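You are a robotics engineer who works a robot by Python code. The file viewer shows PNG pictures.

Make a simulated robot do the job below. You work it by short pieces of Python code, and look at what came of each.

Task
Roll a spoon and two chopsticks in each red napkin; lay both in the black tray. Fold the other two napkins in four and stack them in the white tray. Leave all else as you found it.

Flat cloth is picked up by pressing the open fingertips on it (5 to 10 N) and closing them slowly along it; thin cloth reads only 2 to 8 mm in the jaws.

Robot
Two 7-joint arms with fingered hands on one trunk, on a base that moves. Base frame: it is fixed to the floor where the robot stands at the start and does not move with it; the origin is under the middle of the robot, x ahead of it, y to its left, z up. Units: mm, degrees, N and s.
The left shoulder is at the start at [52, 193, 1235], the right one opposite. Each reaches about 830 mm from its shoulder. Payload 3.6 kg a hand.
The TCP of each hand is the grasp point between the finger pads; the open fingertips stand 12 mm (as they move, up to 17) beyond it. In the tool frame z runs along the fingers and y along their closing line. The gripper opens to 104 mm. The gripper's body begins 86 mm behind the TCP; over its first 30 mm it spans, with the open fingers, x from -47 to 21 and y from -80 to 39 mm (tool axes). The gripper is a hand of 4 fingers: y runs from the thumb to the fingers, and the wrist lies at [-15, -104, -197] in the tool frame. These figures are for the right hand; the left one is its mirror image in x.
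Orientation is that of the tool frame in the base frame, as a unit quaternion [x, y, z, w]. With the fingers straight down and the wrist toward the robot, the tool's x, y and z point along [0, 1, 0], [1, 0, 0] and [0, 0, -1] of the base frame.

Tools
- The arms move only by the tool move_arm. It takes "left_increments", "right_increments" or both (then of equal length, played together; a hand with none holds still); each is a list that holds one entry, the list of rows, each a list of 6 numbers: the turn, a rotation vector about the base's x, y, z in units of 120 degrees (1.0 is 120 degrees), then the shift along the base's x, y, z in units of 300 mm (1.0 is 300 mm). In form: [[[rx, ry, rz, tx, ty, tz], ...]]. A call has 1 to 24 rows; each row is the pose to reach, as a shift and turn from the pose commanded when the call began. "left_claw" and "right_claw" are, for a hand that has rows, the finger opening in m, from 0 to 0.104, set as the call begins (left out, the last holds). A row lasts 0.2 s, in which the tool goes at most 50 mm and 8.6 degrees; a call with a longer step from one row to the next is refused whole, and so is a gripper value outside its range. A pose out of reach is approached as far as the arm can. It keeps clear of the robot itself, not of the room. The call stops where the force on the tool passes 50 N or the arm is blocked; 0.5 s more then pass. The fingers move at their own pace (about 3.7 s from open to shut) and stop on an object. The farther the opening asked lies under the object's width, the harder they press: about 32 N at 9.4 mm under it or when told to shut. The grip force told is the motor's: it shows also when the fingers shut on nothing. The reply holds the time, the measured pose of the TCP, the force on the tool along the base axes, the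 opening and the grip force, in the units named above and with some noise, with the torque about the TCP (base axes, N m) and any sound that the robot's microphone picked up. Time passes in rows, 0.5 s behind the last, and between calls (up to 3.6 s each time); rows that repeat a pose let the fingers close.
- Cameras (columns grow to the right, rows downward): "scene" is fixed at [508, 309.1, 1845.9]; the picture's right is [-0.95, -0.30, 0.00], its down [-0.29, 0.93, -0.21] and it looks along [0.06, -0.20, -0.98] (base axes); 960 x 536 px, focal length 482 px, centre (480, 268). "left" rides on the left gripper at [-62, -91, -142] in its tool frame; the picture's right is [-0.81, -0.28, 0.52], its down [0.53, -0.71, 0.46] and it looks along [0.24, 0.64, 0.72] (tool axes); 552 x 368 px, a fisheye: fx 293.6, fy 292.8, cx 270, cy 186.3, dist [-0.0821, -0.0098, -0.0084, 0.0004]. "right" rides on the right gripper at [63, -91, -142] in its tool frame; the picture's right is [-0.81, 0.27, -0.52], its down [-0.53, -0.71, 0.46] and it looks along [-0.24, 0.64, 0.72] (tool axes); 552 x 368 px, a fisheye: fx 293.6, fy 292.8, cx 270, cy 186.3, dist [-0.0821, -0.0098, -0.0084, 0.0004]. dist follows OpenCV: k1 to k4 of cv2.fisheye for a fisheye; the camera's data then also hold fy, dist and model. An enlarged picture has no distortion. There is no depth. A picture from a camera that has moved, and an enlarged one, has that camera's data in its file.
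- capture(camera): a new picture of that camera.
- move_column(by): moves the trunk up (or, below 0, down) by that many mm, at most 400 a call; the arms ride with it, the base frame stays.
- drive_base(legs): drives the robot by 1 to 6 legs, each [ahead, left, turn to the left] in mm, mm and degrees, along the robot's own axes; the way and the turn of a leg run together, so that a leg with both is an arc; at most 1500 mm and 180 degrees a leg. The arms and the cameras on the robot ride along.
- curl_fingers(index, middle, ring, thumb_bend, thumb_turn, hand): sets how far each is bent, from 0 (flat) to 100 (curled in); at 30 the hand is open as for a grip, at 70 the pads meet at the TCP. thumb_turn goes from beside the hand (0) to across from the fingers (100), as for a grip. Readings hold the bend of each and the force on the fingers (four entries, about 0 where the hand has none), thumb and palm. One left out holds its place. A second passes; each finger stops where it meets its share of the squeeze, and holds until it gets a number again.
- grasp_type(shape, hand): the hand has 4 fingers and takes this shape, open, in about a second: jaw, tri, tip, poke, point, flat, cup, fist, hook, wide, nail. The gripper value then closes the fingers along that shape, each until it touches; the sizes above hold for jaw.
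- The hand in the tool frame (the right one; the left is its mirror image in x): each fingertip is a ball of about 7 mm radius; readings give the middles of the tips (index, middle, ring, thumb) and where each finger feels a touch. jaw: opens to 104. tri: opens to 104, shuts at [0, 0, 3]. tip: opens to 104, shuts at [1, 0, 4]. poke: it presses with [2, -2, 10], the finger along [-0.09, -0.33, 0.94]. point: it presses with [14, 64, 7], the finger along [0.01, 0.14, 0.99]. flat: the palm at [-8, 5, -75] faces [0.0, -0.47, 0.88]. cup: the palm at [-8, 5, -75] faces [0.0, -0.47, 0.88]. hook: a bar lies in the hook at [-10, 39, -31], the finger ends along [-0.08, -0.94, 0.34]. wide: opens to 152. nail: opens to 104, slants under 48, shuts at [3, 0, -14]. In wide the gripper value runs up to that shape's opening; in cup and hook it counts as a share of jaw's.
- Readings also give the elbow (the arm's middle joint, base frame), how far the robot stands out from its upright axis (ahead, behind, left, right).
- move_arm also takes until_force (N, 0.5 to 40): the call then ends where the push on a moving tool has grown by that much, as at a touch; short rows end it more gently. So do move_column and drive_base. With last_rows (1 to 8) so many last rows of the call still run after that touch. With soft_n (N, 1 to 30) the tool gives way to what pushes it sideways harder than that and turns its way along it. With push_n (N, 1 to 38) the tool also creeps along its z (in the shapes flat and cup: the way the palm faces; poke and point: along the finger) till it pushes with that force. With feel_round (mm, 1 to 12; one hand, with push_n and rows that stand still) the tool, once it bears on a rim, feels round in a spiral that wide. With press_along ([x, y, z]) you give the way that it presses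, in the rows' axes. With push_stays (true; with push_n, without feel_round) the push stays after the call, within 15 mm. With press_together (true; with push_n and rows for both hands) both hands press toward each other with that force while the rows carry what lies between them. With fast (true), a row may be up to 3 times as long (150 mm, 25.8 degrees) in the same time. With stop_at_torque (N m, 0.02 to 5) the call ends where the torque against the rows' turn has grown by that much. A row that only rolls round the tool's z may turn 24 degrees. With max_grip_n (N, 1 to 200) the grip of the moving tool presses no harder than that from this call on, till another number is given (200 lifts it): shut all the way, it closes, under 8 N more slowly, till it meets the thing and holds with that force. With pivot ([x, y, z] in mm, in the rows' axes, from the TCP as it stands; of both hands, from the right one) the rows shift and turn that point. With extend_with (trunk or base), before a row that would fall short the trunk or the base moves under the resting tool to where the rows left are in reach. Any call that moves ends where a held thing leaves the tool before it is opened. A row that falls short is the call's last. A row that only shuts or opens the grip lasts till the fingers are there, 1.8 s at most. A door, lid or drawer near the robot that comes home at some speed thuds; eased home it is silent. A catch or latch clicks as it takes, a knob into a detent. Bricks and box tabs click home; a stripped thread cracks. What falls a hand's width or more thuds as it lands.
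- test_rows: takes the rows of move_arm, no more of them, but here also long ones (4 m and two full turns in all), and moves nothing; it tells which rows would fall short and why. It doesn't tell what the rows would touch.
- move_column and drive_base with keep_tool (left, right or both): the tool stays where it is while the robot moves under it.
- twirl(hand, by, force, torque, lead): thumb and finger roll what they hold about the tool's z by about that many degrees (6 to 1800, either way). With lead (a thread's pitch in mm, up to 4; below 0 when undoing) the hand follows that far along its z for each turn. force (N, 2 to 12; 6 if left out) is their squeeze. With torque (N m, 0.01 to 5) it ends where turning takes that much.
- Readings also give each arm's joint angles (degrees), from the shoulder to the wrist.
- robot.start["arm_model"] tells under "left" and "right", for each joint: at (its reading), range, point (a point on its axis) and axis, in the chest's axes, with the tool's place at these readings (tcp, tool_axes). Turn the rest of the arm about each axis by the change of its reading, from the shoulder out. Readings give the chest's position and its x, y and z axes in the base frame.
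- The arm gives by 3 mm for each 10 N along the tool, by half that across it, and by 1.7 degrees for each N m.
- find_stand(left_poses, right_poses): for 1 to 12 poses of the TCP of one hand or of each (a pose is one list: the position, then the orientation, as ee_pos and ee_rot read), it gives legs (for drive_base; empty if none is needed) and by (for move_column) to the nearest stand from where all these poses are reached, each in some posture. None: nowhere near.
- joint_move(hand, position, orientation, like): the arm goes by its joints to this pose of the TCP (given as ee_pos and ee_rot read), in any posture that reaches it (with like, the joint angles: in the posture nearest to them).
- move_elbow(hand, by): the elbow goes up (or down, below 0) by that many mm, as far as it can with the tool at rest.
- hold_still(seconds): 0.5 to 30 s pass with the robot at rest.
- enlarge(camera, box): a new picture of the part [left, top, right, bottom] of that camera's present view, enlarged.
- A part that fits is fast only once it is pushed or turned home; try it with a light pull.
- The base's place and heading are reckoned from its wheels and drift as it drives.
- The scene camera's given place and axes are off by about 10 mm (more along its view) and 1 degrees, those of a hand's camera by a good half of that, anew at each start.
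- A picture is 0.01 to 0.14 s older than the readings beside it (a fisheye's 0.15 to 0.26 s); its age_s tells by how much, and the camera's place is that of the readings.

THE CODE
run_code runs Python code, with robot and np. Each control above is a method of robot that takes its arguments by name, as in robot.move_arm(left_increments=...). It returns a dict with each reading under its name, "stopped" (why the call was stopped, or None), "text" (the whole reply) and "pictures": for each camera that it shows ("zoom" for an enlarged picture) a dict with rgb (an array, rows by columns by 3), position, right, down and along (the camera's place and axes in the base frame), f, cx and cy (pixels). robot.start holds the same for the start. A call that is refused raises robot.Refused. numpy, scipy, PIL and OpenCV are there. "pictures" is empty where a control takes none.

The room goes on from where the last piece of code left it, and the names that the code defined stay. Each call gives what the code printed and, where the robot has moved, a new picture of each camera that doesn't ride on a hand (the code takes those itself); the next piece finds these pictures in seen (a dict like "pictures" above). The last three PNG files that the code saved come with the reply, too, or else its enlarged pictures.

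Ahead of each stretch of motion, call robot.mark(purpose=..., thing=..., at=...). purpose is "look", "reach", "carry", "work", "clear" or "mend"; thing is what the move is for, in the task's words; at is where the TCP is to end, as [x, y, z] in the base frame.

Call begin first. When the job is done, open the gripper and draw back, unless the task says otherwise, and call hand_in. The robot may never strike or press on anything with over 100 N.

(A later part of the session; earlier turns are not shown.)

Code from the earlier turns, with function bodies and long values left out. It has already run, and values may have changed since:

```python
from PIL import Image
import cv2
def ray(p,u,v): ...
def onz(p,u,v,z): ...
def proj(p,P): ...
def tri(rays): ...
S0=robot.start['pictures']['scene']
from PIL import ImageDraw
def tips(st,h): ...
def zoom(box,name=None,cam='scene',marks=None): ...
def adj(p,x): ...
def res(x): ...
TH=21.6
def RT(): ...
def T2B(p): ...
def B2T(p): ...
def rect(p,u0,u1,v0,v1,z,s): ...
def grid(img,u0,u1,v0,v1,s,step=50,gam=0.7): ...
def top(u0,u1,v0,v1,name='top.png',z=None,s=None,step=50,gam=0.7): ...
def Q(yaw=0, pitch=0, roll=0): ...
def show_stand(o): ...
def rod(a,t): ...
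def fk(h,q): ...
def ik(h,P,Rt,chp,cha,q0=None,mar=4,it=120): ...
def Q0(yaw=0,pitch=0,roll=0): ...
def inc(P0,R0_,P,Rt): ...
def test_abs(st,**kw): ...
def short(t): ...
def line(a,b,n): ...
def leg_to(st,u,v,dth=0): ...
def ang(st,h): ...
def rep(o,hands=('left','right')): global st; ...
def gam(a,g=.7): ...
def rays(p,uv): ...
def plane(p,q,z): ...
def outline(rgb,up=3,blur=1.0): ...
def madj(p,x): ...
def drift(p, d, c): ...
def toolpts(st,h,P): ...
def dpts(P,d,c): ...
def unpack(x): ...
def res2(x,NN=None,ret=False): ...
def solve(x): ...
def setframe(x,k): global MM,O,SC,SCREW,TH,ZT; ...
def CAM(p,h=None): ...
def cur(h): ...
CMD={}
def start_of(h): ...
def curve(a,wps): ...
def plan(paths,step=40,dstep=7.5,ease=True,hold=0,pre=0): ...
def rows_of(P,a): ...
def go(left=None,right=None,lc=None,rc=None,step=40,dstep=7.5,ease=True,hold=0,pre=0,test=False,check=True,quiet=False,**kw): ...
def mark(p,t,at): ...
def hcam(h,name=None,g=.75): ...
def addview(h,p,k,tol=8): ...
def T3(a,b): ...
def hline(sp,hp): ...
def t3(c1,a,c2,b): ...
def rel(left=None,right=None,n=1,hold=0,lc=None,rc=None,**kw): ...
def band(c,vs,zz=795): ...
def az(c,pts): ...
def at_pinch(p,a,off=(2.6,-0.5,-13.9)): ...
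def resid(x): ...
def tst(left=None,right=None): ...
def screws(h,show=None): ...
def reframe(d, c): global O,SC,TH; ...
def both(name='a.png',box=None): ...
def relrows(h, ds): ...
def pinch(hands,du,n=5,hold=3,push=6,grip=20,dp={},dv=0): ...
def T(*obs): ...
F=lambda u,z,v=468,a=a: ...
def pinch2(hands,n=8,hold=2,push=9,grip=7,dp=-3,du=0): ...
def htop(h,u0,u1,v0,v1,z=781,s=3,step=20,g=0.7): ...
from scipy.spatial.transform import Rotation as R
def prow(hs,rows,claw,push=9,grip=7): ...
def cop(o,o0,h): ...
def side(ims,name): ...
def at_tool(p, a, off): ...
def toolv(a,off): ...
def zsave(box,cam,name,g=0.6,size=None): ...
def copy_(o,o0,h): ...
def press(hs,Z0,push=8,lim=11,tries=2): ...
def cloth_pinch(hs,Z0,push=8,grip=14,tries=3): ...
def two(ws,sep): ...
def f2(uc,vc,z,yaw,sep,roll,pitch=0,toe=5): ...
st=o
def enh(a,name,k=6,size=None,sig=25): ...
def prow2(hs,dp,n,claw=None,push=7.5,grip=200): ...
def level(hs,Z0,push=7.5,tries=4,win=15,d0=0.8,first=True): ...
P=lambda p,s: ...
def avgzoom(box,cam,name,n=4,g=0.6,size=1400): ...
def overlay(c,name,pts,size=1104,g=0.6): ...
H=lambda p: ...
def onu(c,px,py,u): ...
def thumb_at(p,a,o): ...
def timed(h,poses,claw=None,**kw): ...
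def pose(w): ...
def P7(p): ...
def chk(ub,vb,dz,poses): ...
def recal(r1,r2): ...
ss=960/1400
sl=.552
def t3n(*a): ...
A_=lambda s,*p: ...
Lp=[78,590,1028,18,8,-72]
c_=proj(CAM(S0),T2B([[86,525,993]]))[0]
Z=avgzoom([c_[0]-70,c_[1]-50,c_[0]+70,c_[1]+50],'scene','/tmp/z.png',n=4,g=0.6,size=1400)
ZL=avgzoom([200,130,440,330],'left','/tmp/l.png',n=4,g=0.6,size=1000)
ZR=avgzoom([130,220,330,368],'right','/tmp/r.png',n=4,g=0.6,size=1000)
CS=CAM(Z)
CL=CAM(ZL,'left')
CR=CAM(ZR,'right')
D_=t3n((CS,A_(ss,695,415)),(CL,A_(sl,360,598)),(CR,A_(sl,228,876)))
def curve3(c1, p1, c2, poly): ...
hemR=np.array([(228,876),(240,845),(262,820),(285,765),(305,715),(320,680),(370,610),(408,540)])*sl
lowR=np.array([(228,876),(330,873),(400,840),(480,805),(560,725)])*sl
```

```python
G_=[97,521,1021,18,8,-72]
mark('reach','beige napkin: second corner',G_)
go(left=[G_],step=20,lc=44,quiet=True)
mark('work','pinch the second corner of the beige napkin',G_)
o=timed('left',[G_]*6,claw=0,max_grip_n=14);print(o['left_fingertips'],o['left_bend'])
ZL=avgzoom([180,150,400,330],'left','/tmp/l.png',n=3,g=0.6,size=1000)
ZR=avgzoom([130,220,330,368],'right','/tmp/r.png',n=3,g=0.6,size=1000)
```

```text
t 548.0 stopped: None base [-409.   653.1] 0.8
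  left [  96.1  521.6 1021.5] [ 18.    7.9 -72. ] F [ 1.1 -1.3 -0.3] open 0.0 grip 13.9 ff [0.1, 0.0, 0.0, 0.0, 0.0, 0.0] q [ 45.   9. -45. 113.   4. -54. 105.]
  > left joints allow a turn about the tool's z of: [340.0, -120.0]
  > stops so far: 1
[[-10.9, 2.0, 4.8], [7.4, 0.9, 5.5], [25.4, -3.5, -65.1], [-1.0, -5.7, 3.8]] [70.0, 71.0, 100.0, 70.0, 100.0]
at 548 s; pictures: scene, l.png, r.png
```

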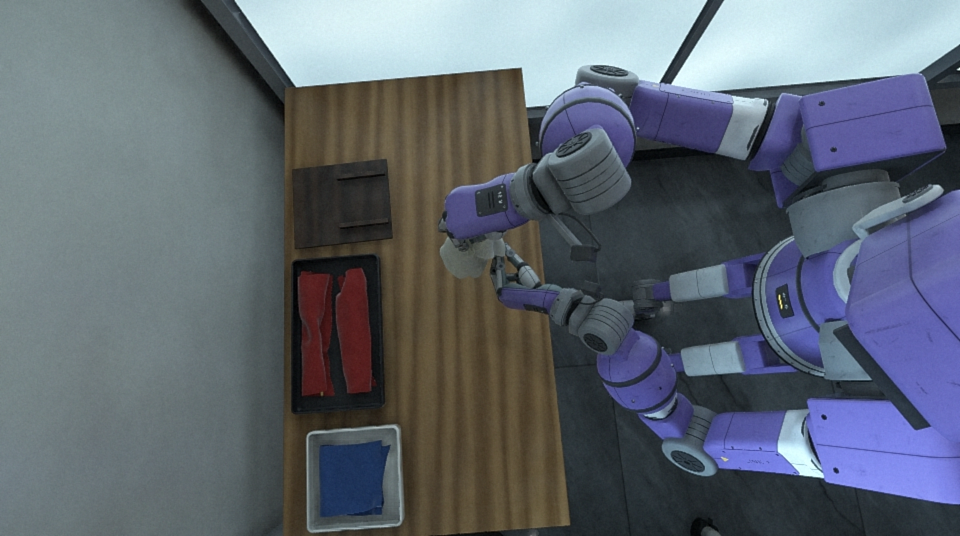

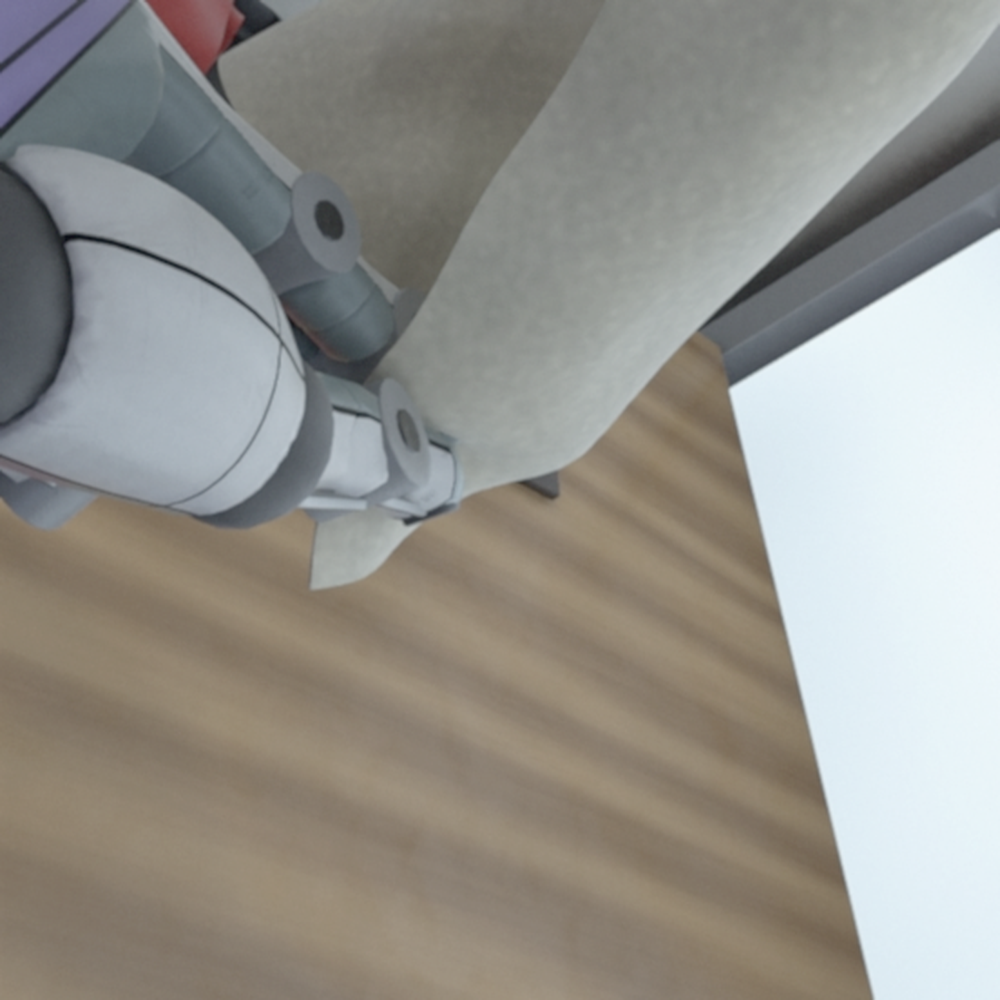

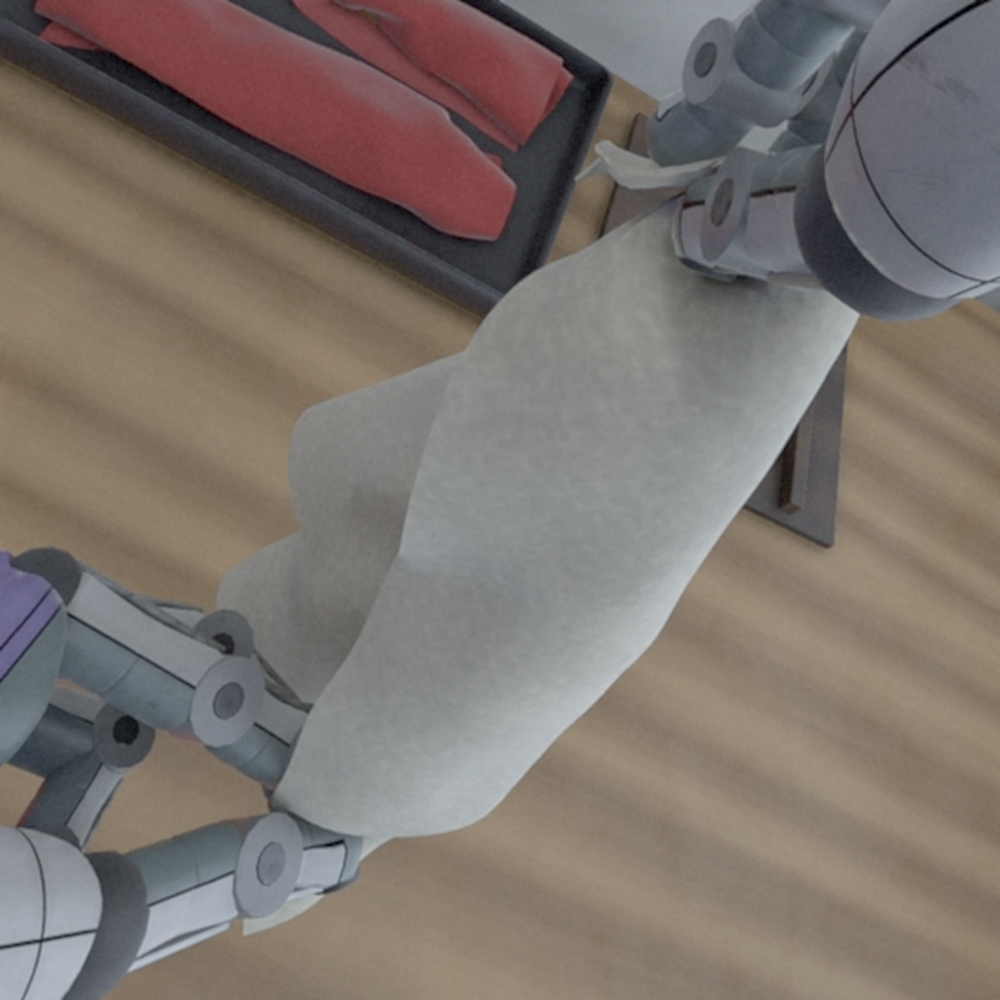

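```python
SPH=np.array([[0,0,0,14],[0,22,-45,22],[0,-35,-40,20],[-13,8,-100,36],[-13,-25,-125,38],[-15,-65,-160,42],[-15,-104,-197,55],[63,-91,-142,22],[30,-80,-145,12]],float)
def spheres(h,p,elb=None):
    S_=SPH.copy()
    if h=='left':S_[:,0]*=-1
    C=T2B(p[:3])+Q(*p[3:]).apply(S_[:,:3]);r=list(S_[:,3])
    if elb is not None:
        w=C[6];C=np.vstack([C]+[w+(elb-w)*f for f in(.25,.45,.7,1)]);r+=[55,65,52,58]
    return C,np.array(r)
def pathchk(left,right,step=40,dstep=7.5,verbose=True):
    P,A=plan({'left':left,'right':right},step,dstep,True,0,0);q={h:st[h+'_joint angles'] for h in P};worst=1e9
    for i in range(len(P['left'])):
        S_={};s=''
        for h in P:
            p=P[h][i];q[h],e,a,el=ik(h,T2B(p[:3]),Q(*p[3:]),np.array(st['chest position']),st['chest axes'],q0=q[h],mar=1.5)
            S_[h]=spheres(h,p,el);s+=f' {h[0]} {np.round(p).astype(int)} e{e:.0f} q4 {q[h][3]:.0f} q6 {q[h][5]:.0f} |'
        D=np.linalg.norm(S_['left'][0][:,None]-S_['right'][0][None],axis=2)-S_['left'][1][:,None]-S_['right'][1][None]
        j=np.unravel_index(D.argmin(),D.shape);worst=min(worst,D.min())
        if verbose: print(i,s,'gap %.0f'%D.min(),tuple(int(a) for a in j),'sep %.0f'%np.linalg.norm(P['left'][i][:3]-P['right'][i][:3]))
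    return worst
Lw=[[110,630,1050,5,0,-45],[140,710,1100,-25,-10,-15],[195,720,1115,-55,-12,0],[215,700,1115,-70,-12,0]]
Rw=[[135,530,1190,1,-14,0],[90,535,1140,2,-17,0],[50,595,1120,4,-20,0],[22,690,1115,8,-22,0]]
pathchk(Lw,Rw)
go(left=Lw,right=Rw,test=True)
```

```text
0  l [  98  535 1024   17    7  -69] e0 q4 114 q6 -56 | r [ 153  542 1208    1  -12    0] e0 q4 109 q6 -108 | gap 127 (7, 2) sep 192
1  l [ 101  563 1030   14    5  -62] e0 q4 117 q6 -61 | r [ 149  538 1204    1  -13    0] e0 q4 111 q6 -107 | gap 123 (7, 2) sep 182
2  l [ 104  589 1037   11    3  -56] e0 q4 118 q6 -64 | r [ 145  534 1200    1  -13    0] e0 q4 113 q6 -107 | gap 113 (7, 7) sep 177
3  l [ 107  613 1044    8    2  -50] e0 q4 118 q6 -67 | r [ 140  531 1195    1  -14    0] e0 q4 115 q6 -107 | gap 103 (7, 7) sep 175
4  l [ 111  632 1051    4    0  -44] e0 q4 117 q6 -69 | r [ 134  530 1189    1  -14    0] e0 q4 117 q6 -107 | gap 96 (7, 7) sep 174
5  l [ 114  650 1059    0   -2  -39] e0 q4 116 q6 -70 | r [ 128  530 1182    1  -15    0] e0 q4 120 q6 -107 | gap 90 (7, 7) sep 172
6  l [ 118  666 1068   -4   -4  -33] e0 q4 114 q6 -71 | r [ 121  531 1174    1  -15    0] e0 q4 122 q6 -107 | gap 88 (7, 7) sep 172
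7  l [ 123  681 1078   -9   -6  -29] e0 q4 113 q6 -71 | r [ 114  531 1165    1  -15    0] e0 q4 125 q6 -107 | gap 90 (7, 7) sep 174
8  l [ 127  694 1086  -14   -8  -24] e0 q4 111 q6 -71 | r [ 106  532 1155    2  -16    0] e0 q4 127 q6 -106 | gap 96 (7, 7) sep 177
9  l [ 133  704 1094  -19   -9  -19] e0 q4 109 q6 -71 | r [  98  533 1147    2  -16    0] e0 q4 130 q6 -106 | gap 105 (7, 7) sep 182
10  l [ 140  710 1100  -25  -10  -15] e0 q4 107 q6 -71 | r [  90  535 1140    2  -17    0] e0 q4 132 q6 -106 | gap 114 (7, 7) sep 186
11  l [ 149  713 1104  -31  -11  -11] e0 q4 104 q6 -70 | r [  82  539 1135    2  -18    0] e0 q4 134 q6 -107 | gap 123 (7, 7) sep 189
12  l [ 160  716 1108  -37  -11   -7] e0 q4 100 q6 -70 | r [  75  548 1130    3  -18    0] e0 q4 136 q6 -108 | gap 130 (7, 7) sep 189
13  l [ 172  718 1112  -43  -12   -4] e0 q4 95 q6 -69 | r [  67  561 1126    3  -19    0] e0 q4 137 q6 -109 | gap 139 (7, 7) sep 190
14  l [ 185  720 1114  -49  -12   -1] e0 q4 90 q6 -69 | r [  58  578 1123    3  -19    0] e0 q4 139 q6 -111 | gap 142 (1, 1) sep 190
15  l [ 197  720 1115  -56  -12    0] e0 q4 82 q6 -70 | r [  48  600 1119    4  -20    0] e0 q4 140 q6 -114 | gap 142 (1, 1) sep 191
16  l [ 206  713 1115  -63  -12    0] e0 q4 74 q6 -72 | r [  36  635 1117    6  -21    0] e0 q4 139 q6 -114 | gap 134 (7, 1) sep 187
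17  l [ 212  705 1115  -68  -12    0] e0 q4 67 q6 -74 | r [  27  672 1116    7  -22    0] e0 q4 137 q6 -114 | gap 114 (7, 1) sep 189
18  l [ 215  700 1115  -70  -12    0] e0 q4 64 q6 -75 | r [  22  690 1115    8  -22    0] e0 q4 136 q6 -114 | gap 107 (7, 1) sep 193
19 rows: every row is in reach
at 548 s; pictures: scene
```

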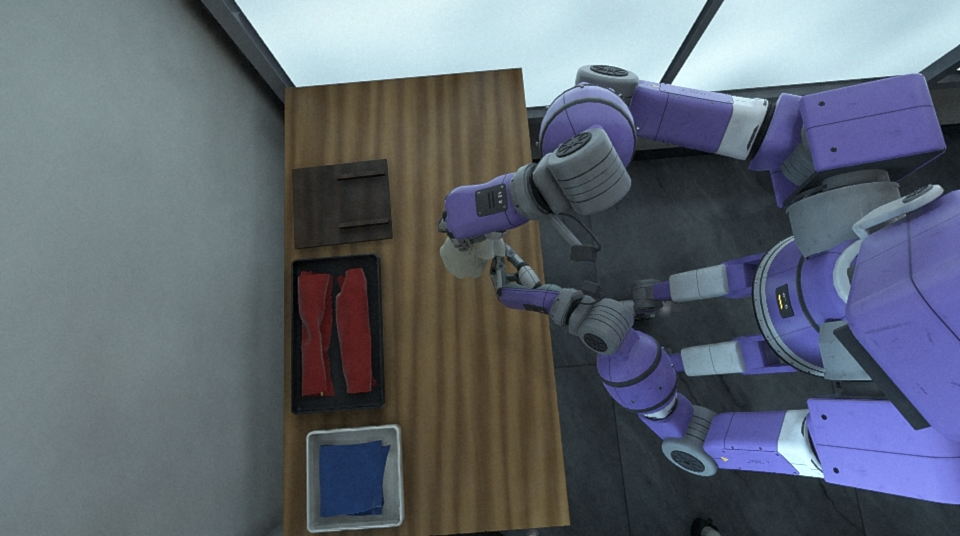

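```python
Lw=[[110,630,1045,5,0,-45],[145,712,1080,-25,-10,-15],[203,715,1088,-55,-12,0],[222,690,1088,-68,-12,0]]
Rw=[[135,530,1185,1,-15,0],[92,535,1125,2,-20,0],[55,590,1094,4,-25,0],[24,680,1088,8,-28,0]]
print(pathchk(Lw,Rw,verbose=False))
mark('work','spread the beige napkin',[123,685,1088])
go(left=Lw,right=Rw,step=30,hold=2)
both('/tmp/a.png')
print(st['left_fingertips'],st['right_fingertips'])
```

```text
89.49281309857864
t 552.4 stopped: None base [-409.   653.1] 0.8
  left [ 221.4  690.3 1088.7] [-68.1 -12.3   0.2] F [-0.7 -0.3 -0.7] open 0.0 grip 14.5 ff [0.1, 0.1, 0.0, 0.1, 0.1, 0.1] q [ 95.  21. -50.  64.  89. -71. -37.]
  right [  23.3  679.8 1088. ] [  8.1 -27.9  -0.3] F [ 0.6 -0.3 -0.2] open 0.0 grip 14.1 ff [0.0, 0.0, 0.1, 0.0, 0.0, 0.1] q [  79.   19.  -68.  139.    2. -113.   68.]
  > left joints allow a turn about the tool's z of: [30.0, -160.0]
  > right joints allow a turn about the tool's z of: [0.0, -280.0]
  > stops so far: 1
[[-10.9, 2.0, 4.8], [10.3, 1.0, 5.2], [25.0, -4.1, -66.4], [0.0, -4.9, 4.8]] [[9.2, 3.7, 4.1], [-11.0, 4.1, 4.2], [-24.7, -4.3, -64.4], [-1.5, -9.0, 3.1]]
at 553 s; pictures: scene, a.png
```

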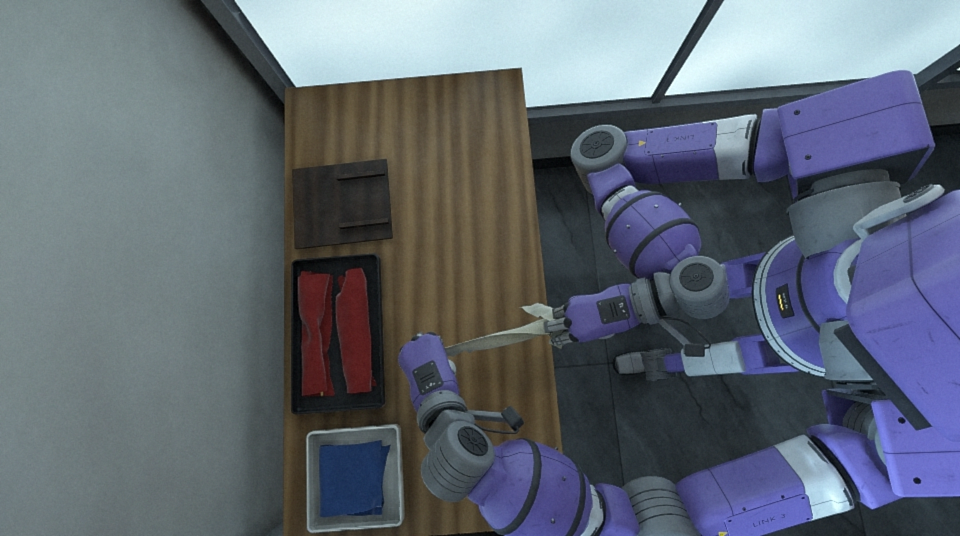

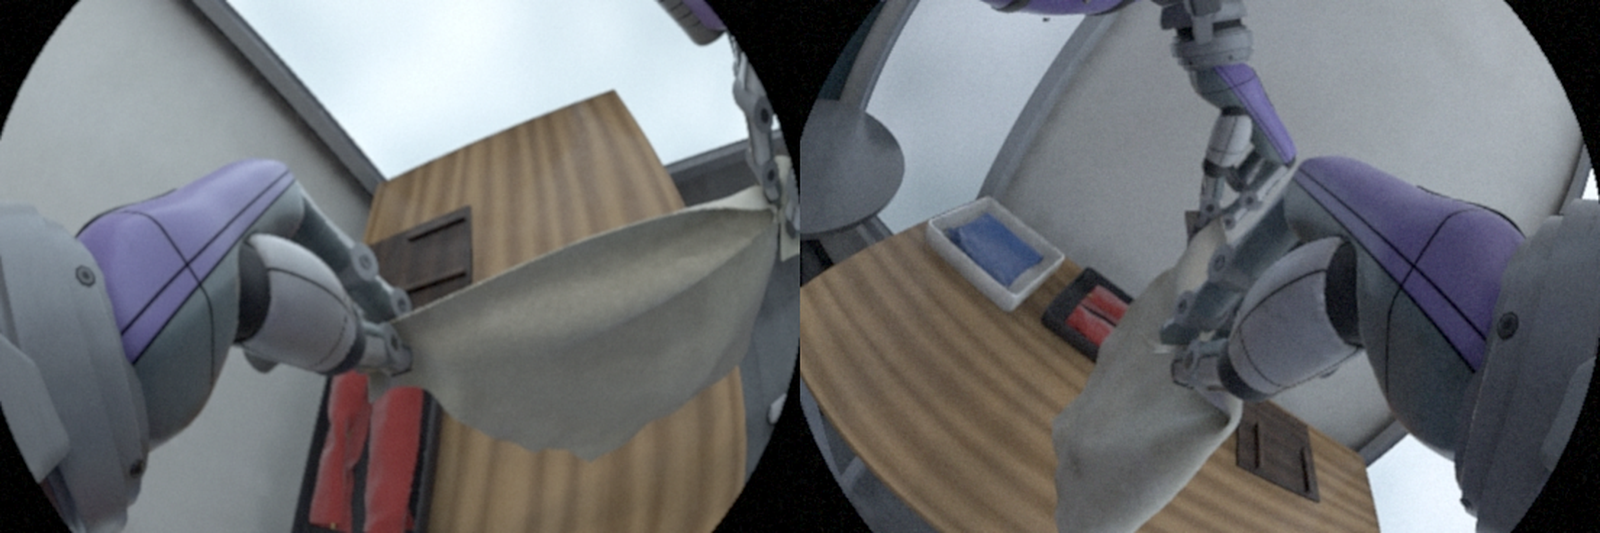

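```python
def vplane(h,u0,u1,z0,z1,vf,s=3,step=20,n=4,g=.6):
    acc=0
    for i in range(n):
        p=robot.capture(camera=h)['pictures'][h];acc=acc+p['rgb'].astype(np.float32)
    c=CAM(p,h);U,Z_=np.meshgrid(np.arange(u1,u0,-1/s),np.arange(z1,z0,-1/s))
    q=proj(c,T2B(np.c_[U.ravel(),vf(U.ravel()),Z_.ravel()])).astype(np.float32)
    im=cv2.remap((acc/n).astype(np.uint8),q[:,0].reshape(U.shape),q[:,1].reshape(U.shape),cv2.INTER_CUBIC)
    im=Image.fromarray(gam(im,g));d=ImageDraw.Draw(im)
    for u in range(int(np.ceil(u0/step))*step,u1,step):
        d.text(((u1-u)*s-8,0),str(u),fill=(255,255,0))
        for z in range(int(np.ceil(z0/step))*step,z1,step):
            x_,y_=(u1-u)*s,(z1-z)*s;d.line([x_-2,y_,x_+2,y_],fill=(0,255,0));d.line([x_,y_-2,x_,y_+2],fill=(0,255,0))
    for z in range(int(np.ceil(z0/step))*step,z1,step): d.text((0,(z1-z)*s-5),str(z),fill=(255,255,0))
    return im
vplane('left',-40,290,780,1130,lambda u:679+u*0.05).save('/tmp/v.png')
Z=avgzoom([430,280,590,380],'scene','/tmp/z.png',n=3,g=0.6,size=1400)
ZR=avgzoom([130,170,330,368],'right','/tmp/r.png',n=3,g=0.6,size=1000)
```

```text
at 555 s; pictures: v.png, z.png, r.png
```

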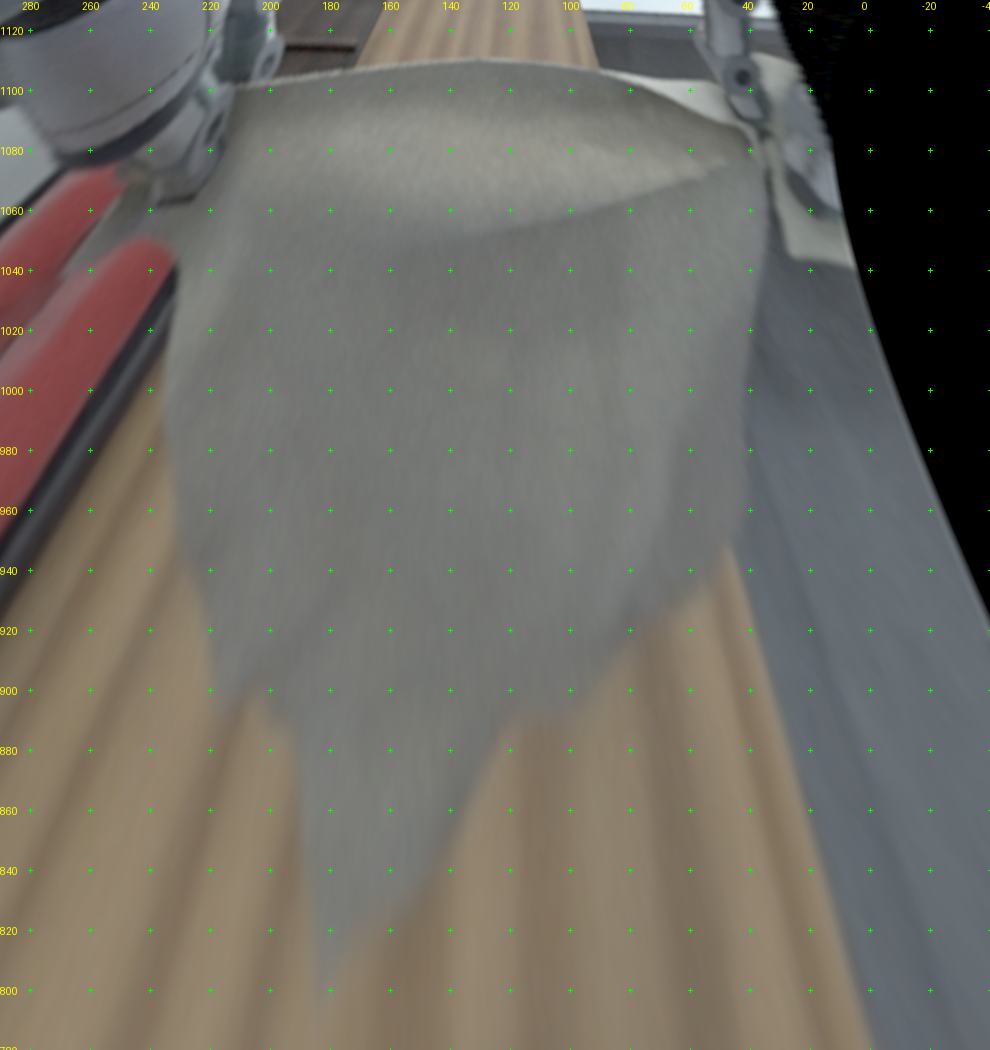

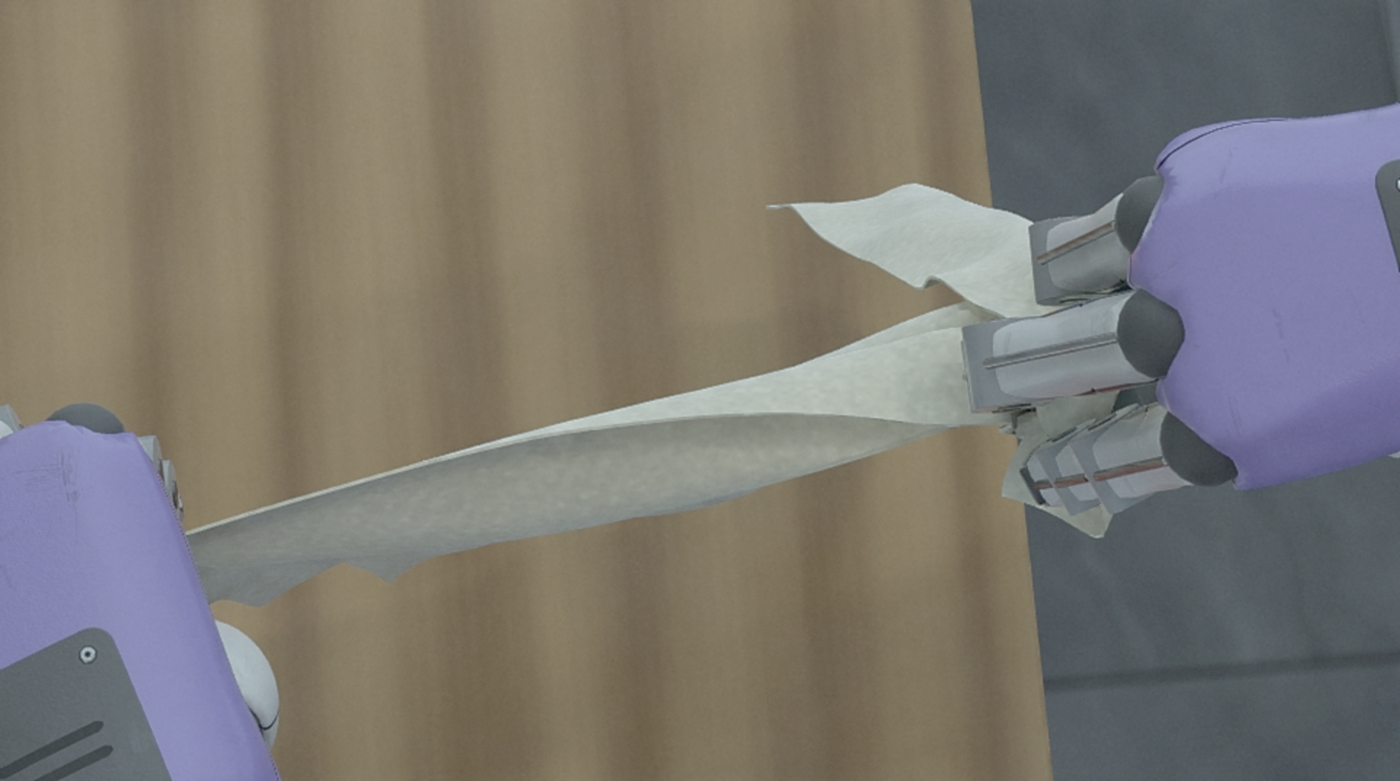

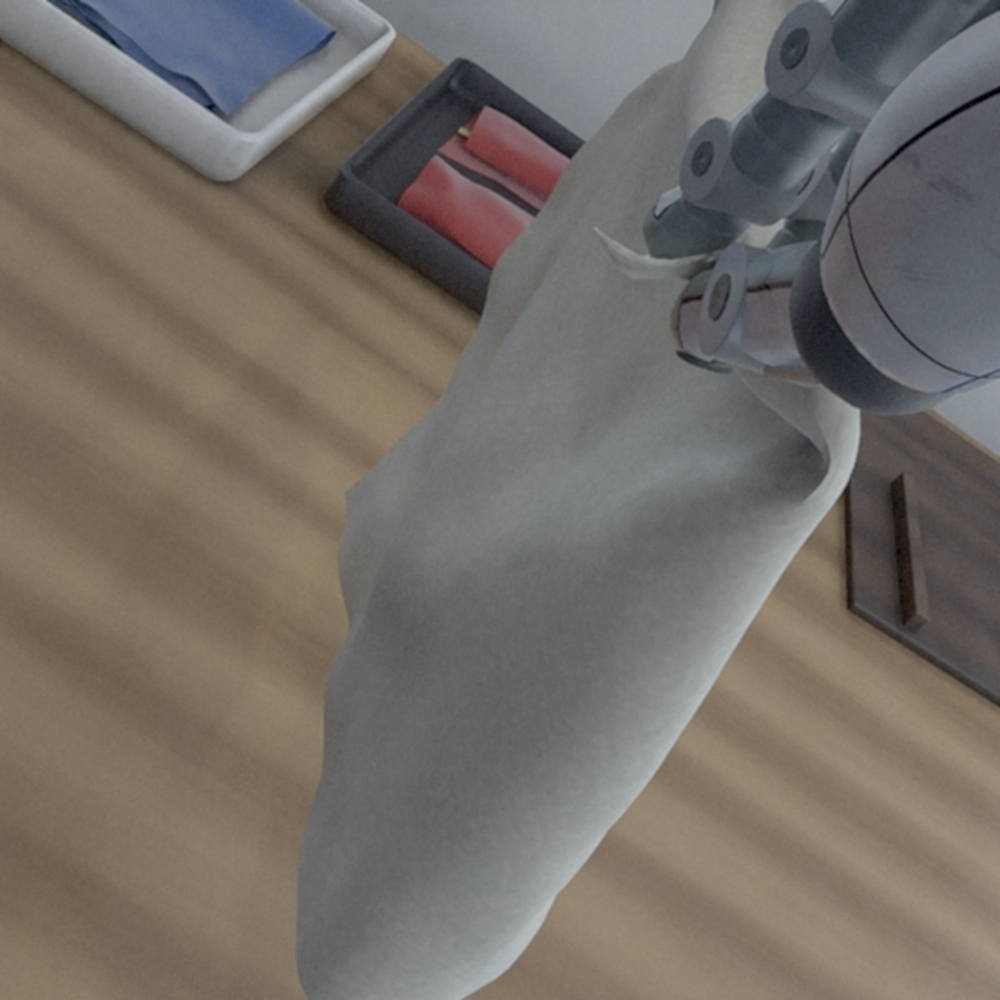

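```python
def chest_at(ub,vb,dth,dz=0):
    x_,y_,h_=st['robot x, y, heading'];b=np.array([x_,y_,0]);Rr=R.from_euler('z',TH+dth-h_,degrees=True)
    return T2B([ub,vb,0])+Rr.apply(np.array(st['chest position'])-b)+[0,0,dz],Rr.apply(np.array(st['chest axes']))
def chk2(ub,vb,dth,poses,show=True):
    chp,cha=chest_at(ub,vb,dth);q={h:st[h+'_joint angles'] for h in('left','right')};w=0
    for pl,pr in poses:
        s='';S_={}
        for h,p in(('left',pl),('right',pr)):
            q[h],e,a,el=ik(h,T2B(p[:3]),Q(*p[3:]),chp,cha,q0=q[h],mar=1.5,it=200);S_[h]=spheres(h,p,el)
            s+=f' {h[0]} e{e:.0f} a{a:.0f} {np.round(q[h]).astype(int)} |'
        D=np.linalg.norm(S_['left'][0][:,None]-S_['right'][0][None],axis=2)-S_['left'][1][:,None]-S_['right'][1][None]
        if show: print('  ',s,'gap %.0f'%D.min())
def job(v):
    return [([205,v+100,1070,-75,-10,0],[5,v+100,1070,-70,0,55]),([205,v+100,1000,-75,-10,0],[5,v+100,1000,-70,0,55]),([205,v-100,890,-75,-10,0],[5,v-100,890,-70,0,55]),([205,v,810,-75,-20,0],[5,v,800,-30,-42,25]),([205,v,810,-75,-20,0],[5,v,798,0,-50,0])]
for b in[(-430,700,-30),(-430,760,-35),(-450,680,-20)]:
    print(b);chk2(*b,job(590))
# pinch point of the corner in the right hand
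CS=CAM(Z);CR=CAM(ZR,'right')
print('tipB',t3(CS,A_(ss,1003,495),CR,A_(sl,596,230)))
```

```text
(-430, 700, -30)
    l e0 a0 [ 77  63 -39  88  97 -67 -30] | r e0 a0 [  50  -17  -72  115  -37 -108  114] | gap 154
    l e0 a0 [ 68  63 -40  87  96 -59 -36] | r e0 a0 [ 45 -10 -76 111 -39 -99 123] | gap 154
    l e0 a0 [ 75  30 -52  62  77 -48 -32] | r e0 a0 [ 43  23 -64 113 -26 -70 133] | gap 154
    l e0 a0 [ 56  37 -39  61 101 -40 -66] | r e0 a0 [ 47  15 -88  88 -63 -61 121] | gap 144
    l e0 a0 [ 56  37 -39  61 101 -40 -66] | r e0 a0 [ 52  17 -95  87 -70 -55 113] | gap 138
(-430, 760, -35)
    l e0 a0 [ 77  64 -40  91  92 -64 -23] | r e0 a0 [  56   -9  -71  120  -26 -107  117] | gap 154
    l e0 a0 [ 68  63 -41  90  92 -56 -28] | r e0 a0 [ 51  -3 -76 116 -29 -97 125] | gap 154
    l e0 a0 [ 77  27 -52  57  75 -46 -29] | r e0 a0 [ 50  27 -66 110 -18 -63 134] | gap 154
    l e0 a0 [ 57  37 -40  61  98 -35 -60] | r e0 a0 [ 50  18 -88  88 -63 -52 124] | gap 144
    l e0 a0 [ 57  37 -40  61  98 -35 -60] | r e0 a0 [ 55  21 -94  85 -74 -47 120] | gap 138
(-450, 680, -20)
    l e0 a0 [ 87  45 -44  73  93 -73 -39] | r e0 a0 [  51  -15  -67  114  -40 -110  116] | gap 138
    l e0 a0 [ 80  45 -44  71  93 -67 -44] | r e0 a0 [  45   -9  -70  110  -41 -102  125] | gap 134
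    l e0 a0 [ 84  12 -52  38  83 -51 -50] | r e0 a0 [ 39  26 -59 115 -29 -75 136] | gap 154
    l e0 a0 [ 69  21 -39  38 101 -49 -80] | r e0 a0 [ 45  17 -84  89 -62 -66 120] | gap 144
    l e0 a0 [ 69  21 -39  38 101 -49 -80] | r e0 a0 [ 50  20 -91  88 -68 -60 112] | gap 138
tipB (array([  38.8,  696.7, 1068. ]), [3.0, 3.0])
at 555 s; pictures: none, as the robot has not moved
```

```python
mark('work','spread the beige napkin',[123,685,1088])
lg=leg_to(st,-432,708,-30);print(lg)
o=robot.drive_base(legs=[lg],keep_tool='both');rep(o);CMD.clear()
Lw=[[218,690,1086,-72,-11,0],[215,690,1084,-75,-10,0]]
Rw=[[20,686,1086,-30,-20,28],[15,690,1084,-68,0,55]]
print(pathchk(Lw,Rw,verbose=False));go(left=Lw,right=Rw,test=True)
```

```text
[-36.48713240208035, 47.87736303324129, -30.828656693966003]
t 560.3 stopped: None base [-431.2  708.8] -29.9
  left [ 221.8  690.  1088.4] [-68.2 -12.3  -0.1] F [-1.1 -0.3 -0.5] open 0.0 grip 14.2 ff [0.0, 0.1, 0.0, 0.1, 0.0, 0.1] q [ 80.  63. -40.  88.  93. -64. -23.]
  right [  23.6  680.3 1088. ] [  8.2 -27.9  -0.1] F [ 0.7  0.1 -0.7] open 0.0 grip 14.2 ff [0.0, 0.0, 0.0, 0.0, 0.0, 0.1] q [ 83.   3. -73. 121.  12. -86.  58.]
  > stops so far: 1
111.09435688215225
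15 rows: every row is in reach
at 561 s; pictures: scene
```

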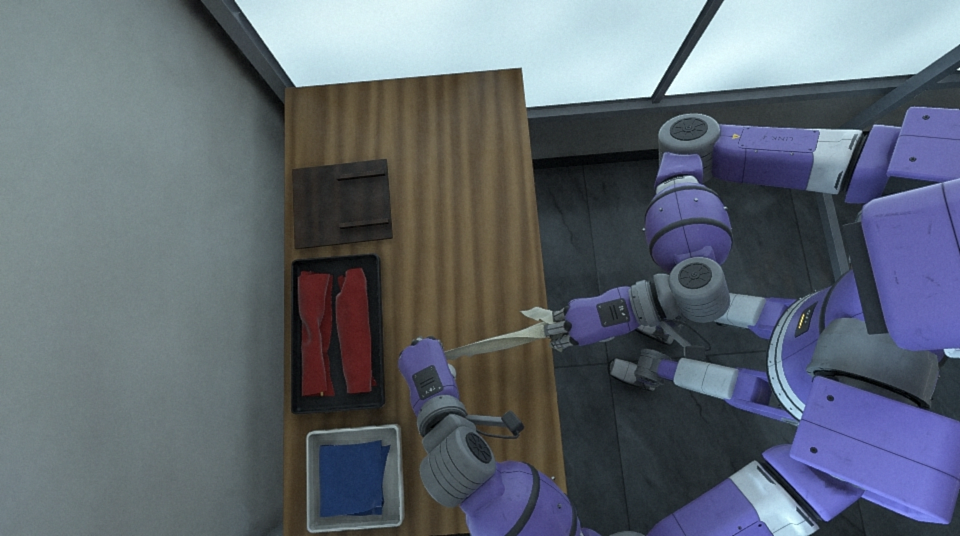

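```python
go(left=Lw,right=Rw,hold=2)
r1=screws('left');r2=screws('right')
vplane('left',-60,290,780,1130,lambda u:690+u*0).save('/tmp/v.png')
Z=avgzoom([430,280,600,385],'scene','/tmp/z.png',n=3,g=0.6,size=1400)
both('/tmp/a.png')
```

```text
t 564.3 stopped: None base [-431.2  708.8] -29.9
  left [ 215.   690.4 1084. ] [-75.  -10.    0.3] F [-0.6 -0.1 -0.5] open 0.0 grip 13.6 ff [0.0, 0.0, 0.0, 0.0, 0.1, 0.1] q [ 82.  61. -41.  85.  96. -69. -31.]
  right [  15.3  689.9 1084. ] [-67.8  -0.2  54.9] F [ 0.3  0.2 -0.8] open 0.0 grip 13.7 ff [0.0, 0.1, 0.0, 0.0, 0.0, 0.0] q [  98.   -9.  -92.  116.   15. -115.  164.]
  > left joints allow a turn about the tool's z of: [70.0, -210.0]
  > right joints allow a turn about the tool's z of: [0.0, -240.0]
  > stops so far: 1
left seen - told [0.9 6.6 0. ] score 16.6 at [ 218.9  725.1 1203.9]
right seen - told [1.  4.9 0. ] score 5.7 at [ -89.7  659.4 1144.2]
at 565 s; pictures: scene, v.png, z.png, a.png
```

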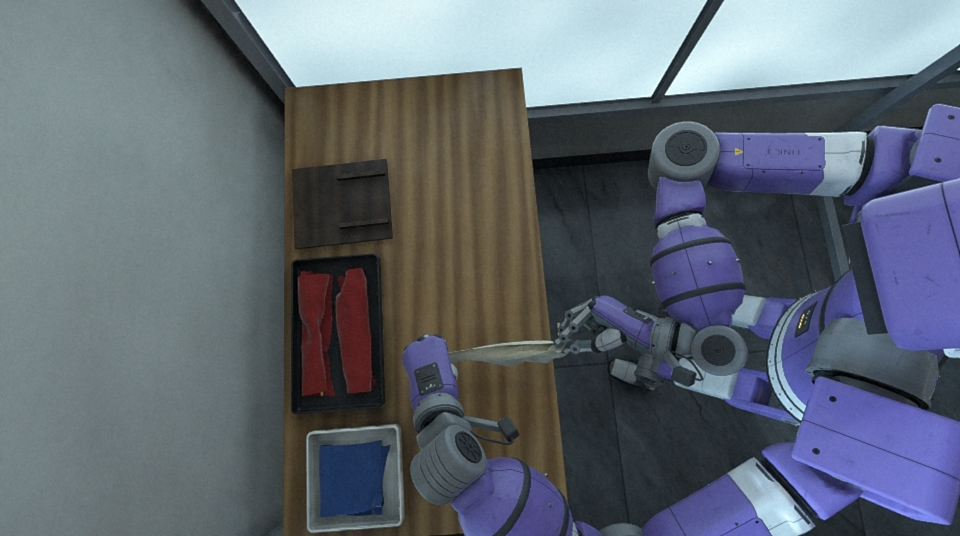

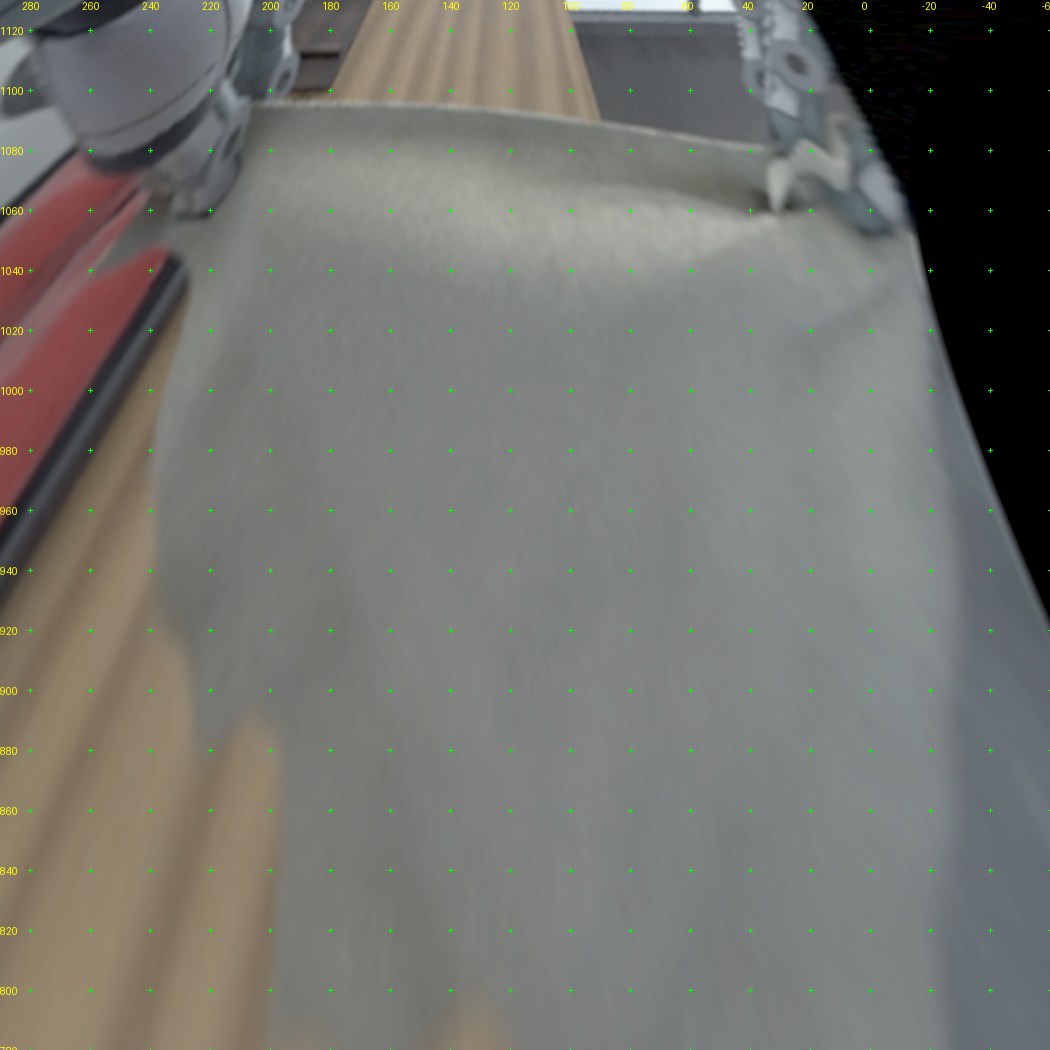

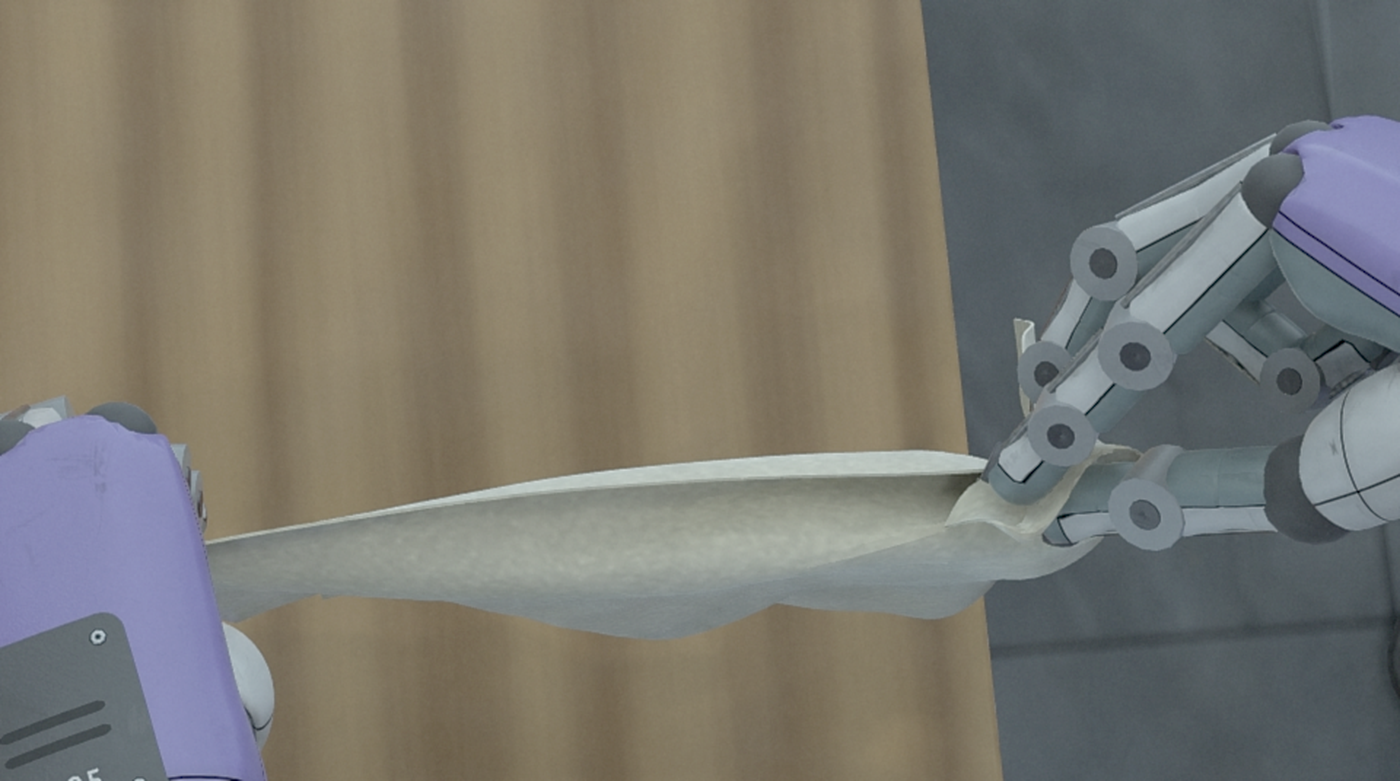

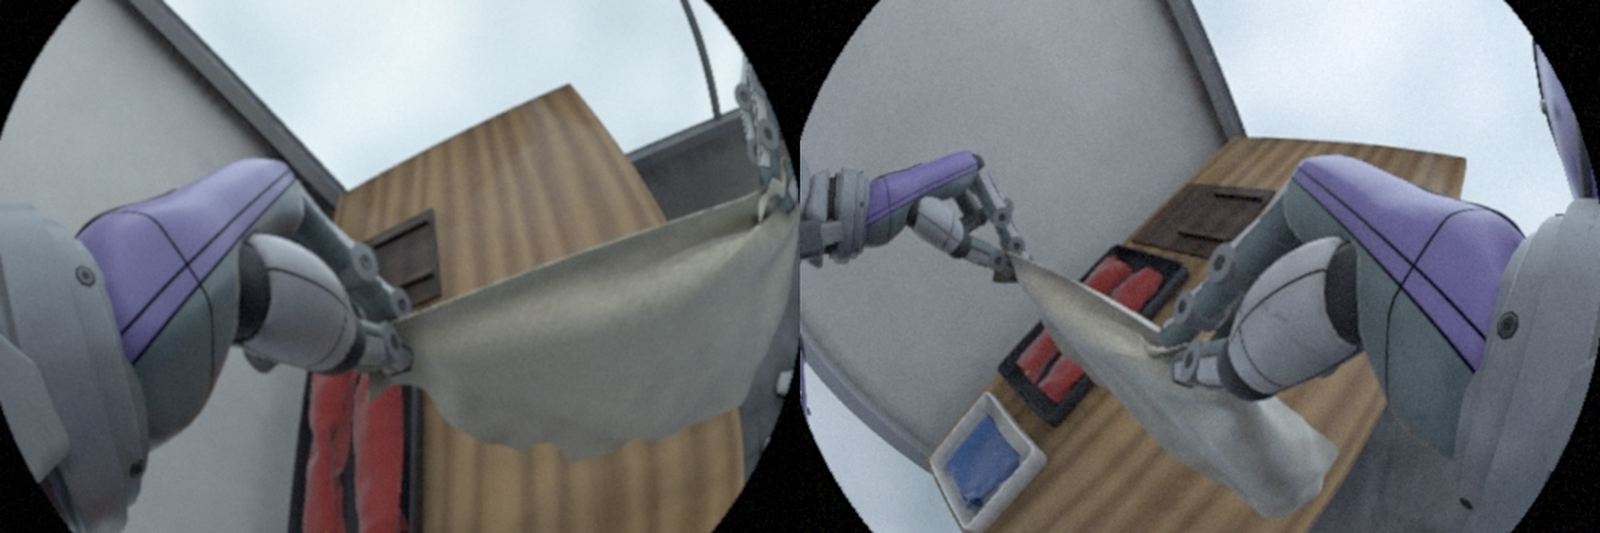

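```python
recal(r1,r2);rep(st)
def fb(v,z,ro=(-68,0,55),lo=(-75,-10,0),du=0,sep=201): return [16+du+sep,v,z,*lo],[16+du,v,z,*ro]
W=[fb(675,1035),fb(620,985),fb(550,925),fb(485,890)]
Lw=[w[0] for w in W];Rw=[w[1] for w in W]
print(pathchk(Lw,Rw,verbose=False))
mark('work','beige napkin: lay first half',[116,485,890])
go(left=Lw,right=Rw,step=18,hold=1)
top(-80,300,440,760,'/tmp/top.png',z=781,step=20)
both('/tmp/a.png')
```

```text
shift [-1.1  5.7] turn 0.28808386533405184
t 564.3 stopped: None base [-430.4  712. ] -29.6
  left [ 216.   696.9 1084. ] [-74.7 -10.    0.3] F [-0.6 -0.1 -0.5] open 0.0 grip 13.6 ff [0.0, 0.0, 0.0, 0.0, 0.1, 0.1] q [ 82.  61. -41.  85.  96. -69. -31.]
  right [  16.3  695.4 1084. ] [-67.6  -0.2  54.9] F [ 0.3  0.2 -0.8] open 0.0 grip 13.7 ff [0.0, 0.1, 0.0, 0.0, 0.0, 0.0] q [  98.   -9.  -92.  116.   15. -115.  164.]
  > left joints allow a turn about the tool's z of: [70.0, -210.0]
  > right joints allow a turn about the tool's z of: [0.0, -240.0]
  > stops so far: 1
154.33005098605847
t 569.6 stopped: None base [-430.4  712. ] -29.6
  left [216.8 484.9 889.5] [-75.1  -9.7  -0.2] F [-0.8  0.1 -0.5] open 0.0 grip 14.0 ff [0.0, 0.0, 0.0, 0.1, 0.0, 0.0] q [ 79.  24. -52.  52.  79. -48. -37.]
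  right [ 16.1 485.7 890. ] [-68.1   0.1  55.1] F [ 0.2 -0.2 -0.4] open 0.0 grip 13.9 ff [0.0, 0.0, 0.1, 0.0, 0.1, 0.1] q [ 65.  30. -86. 112. -17. -73. 152.]
  > left joints allow a turn about the tool's z of: [20.0, -120.0]
  > right joints allow a turn about the tool's z of: [130.0, -210.0]
  > stops so far: 1
at 570 s; pictures: scene, top.png, a.png
```

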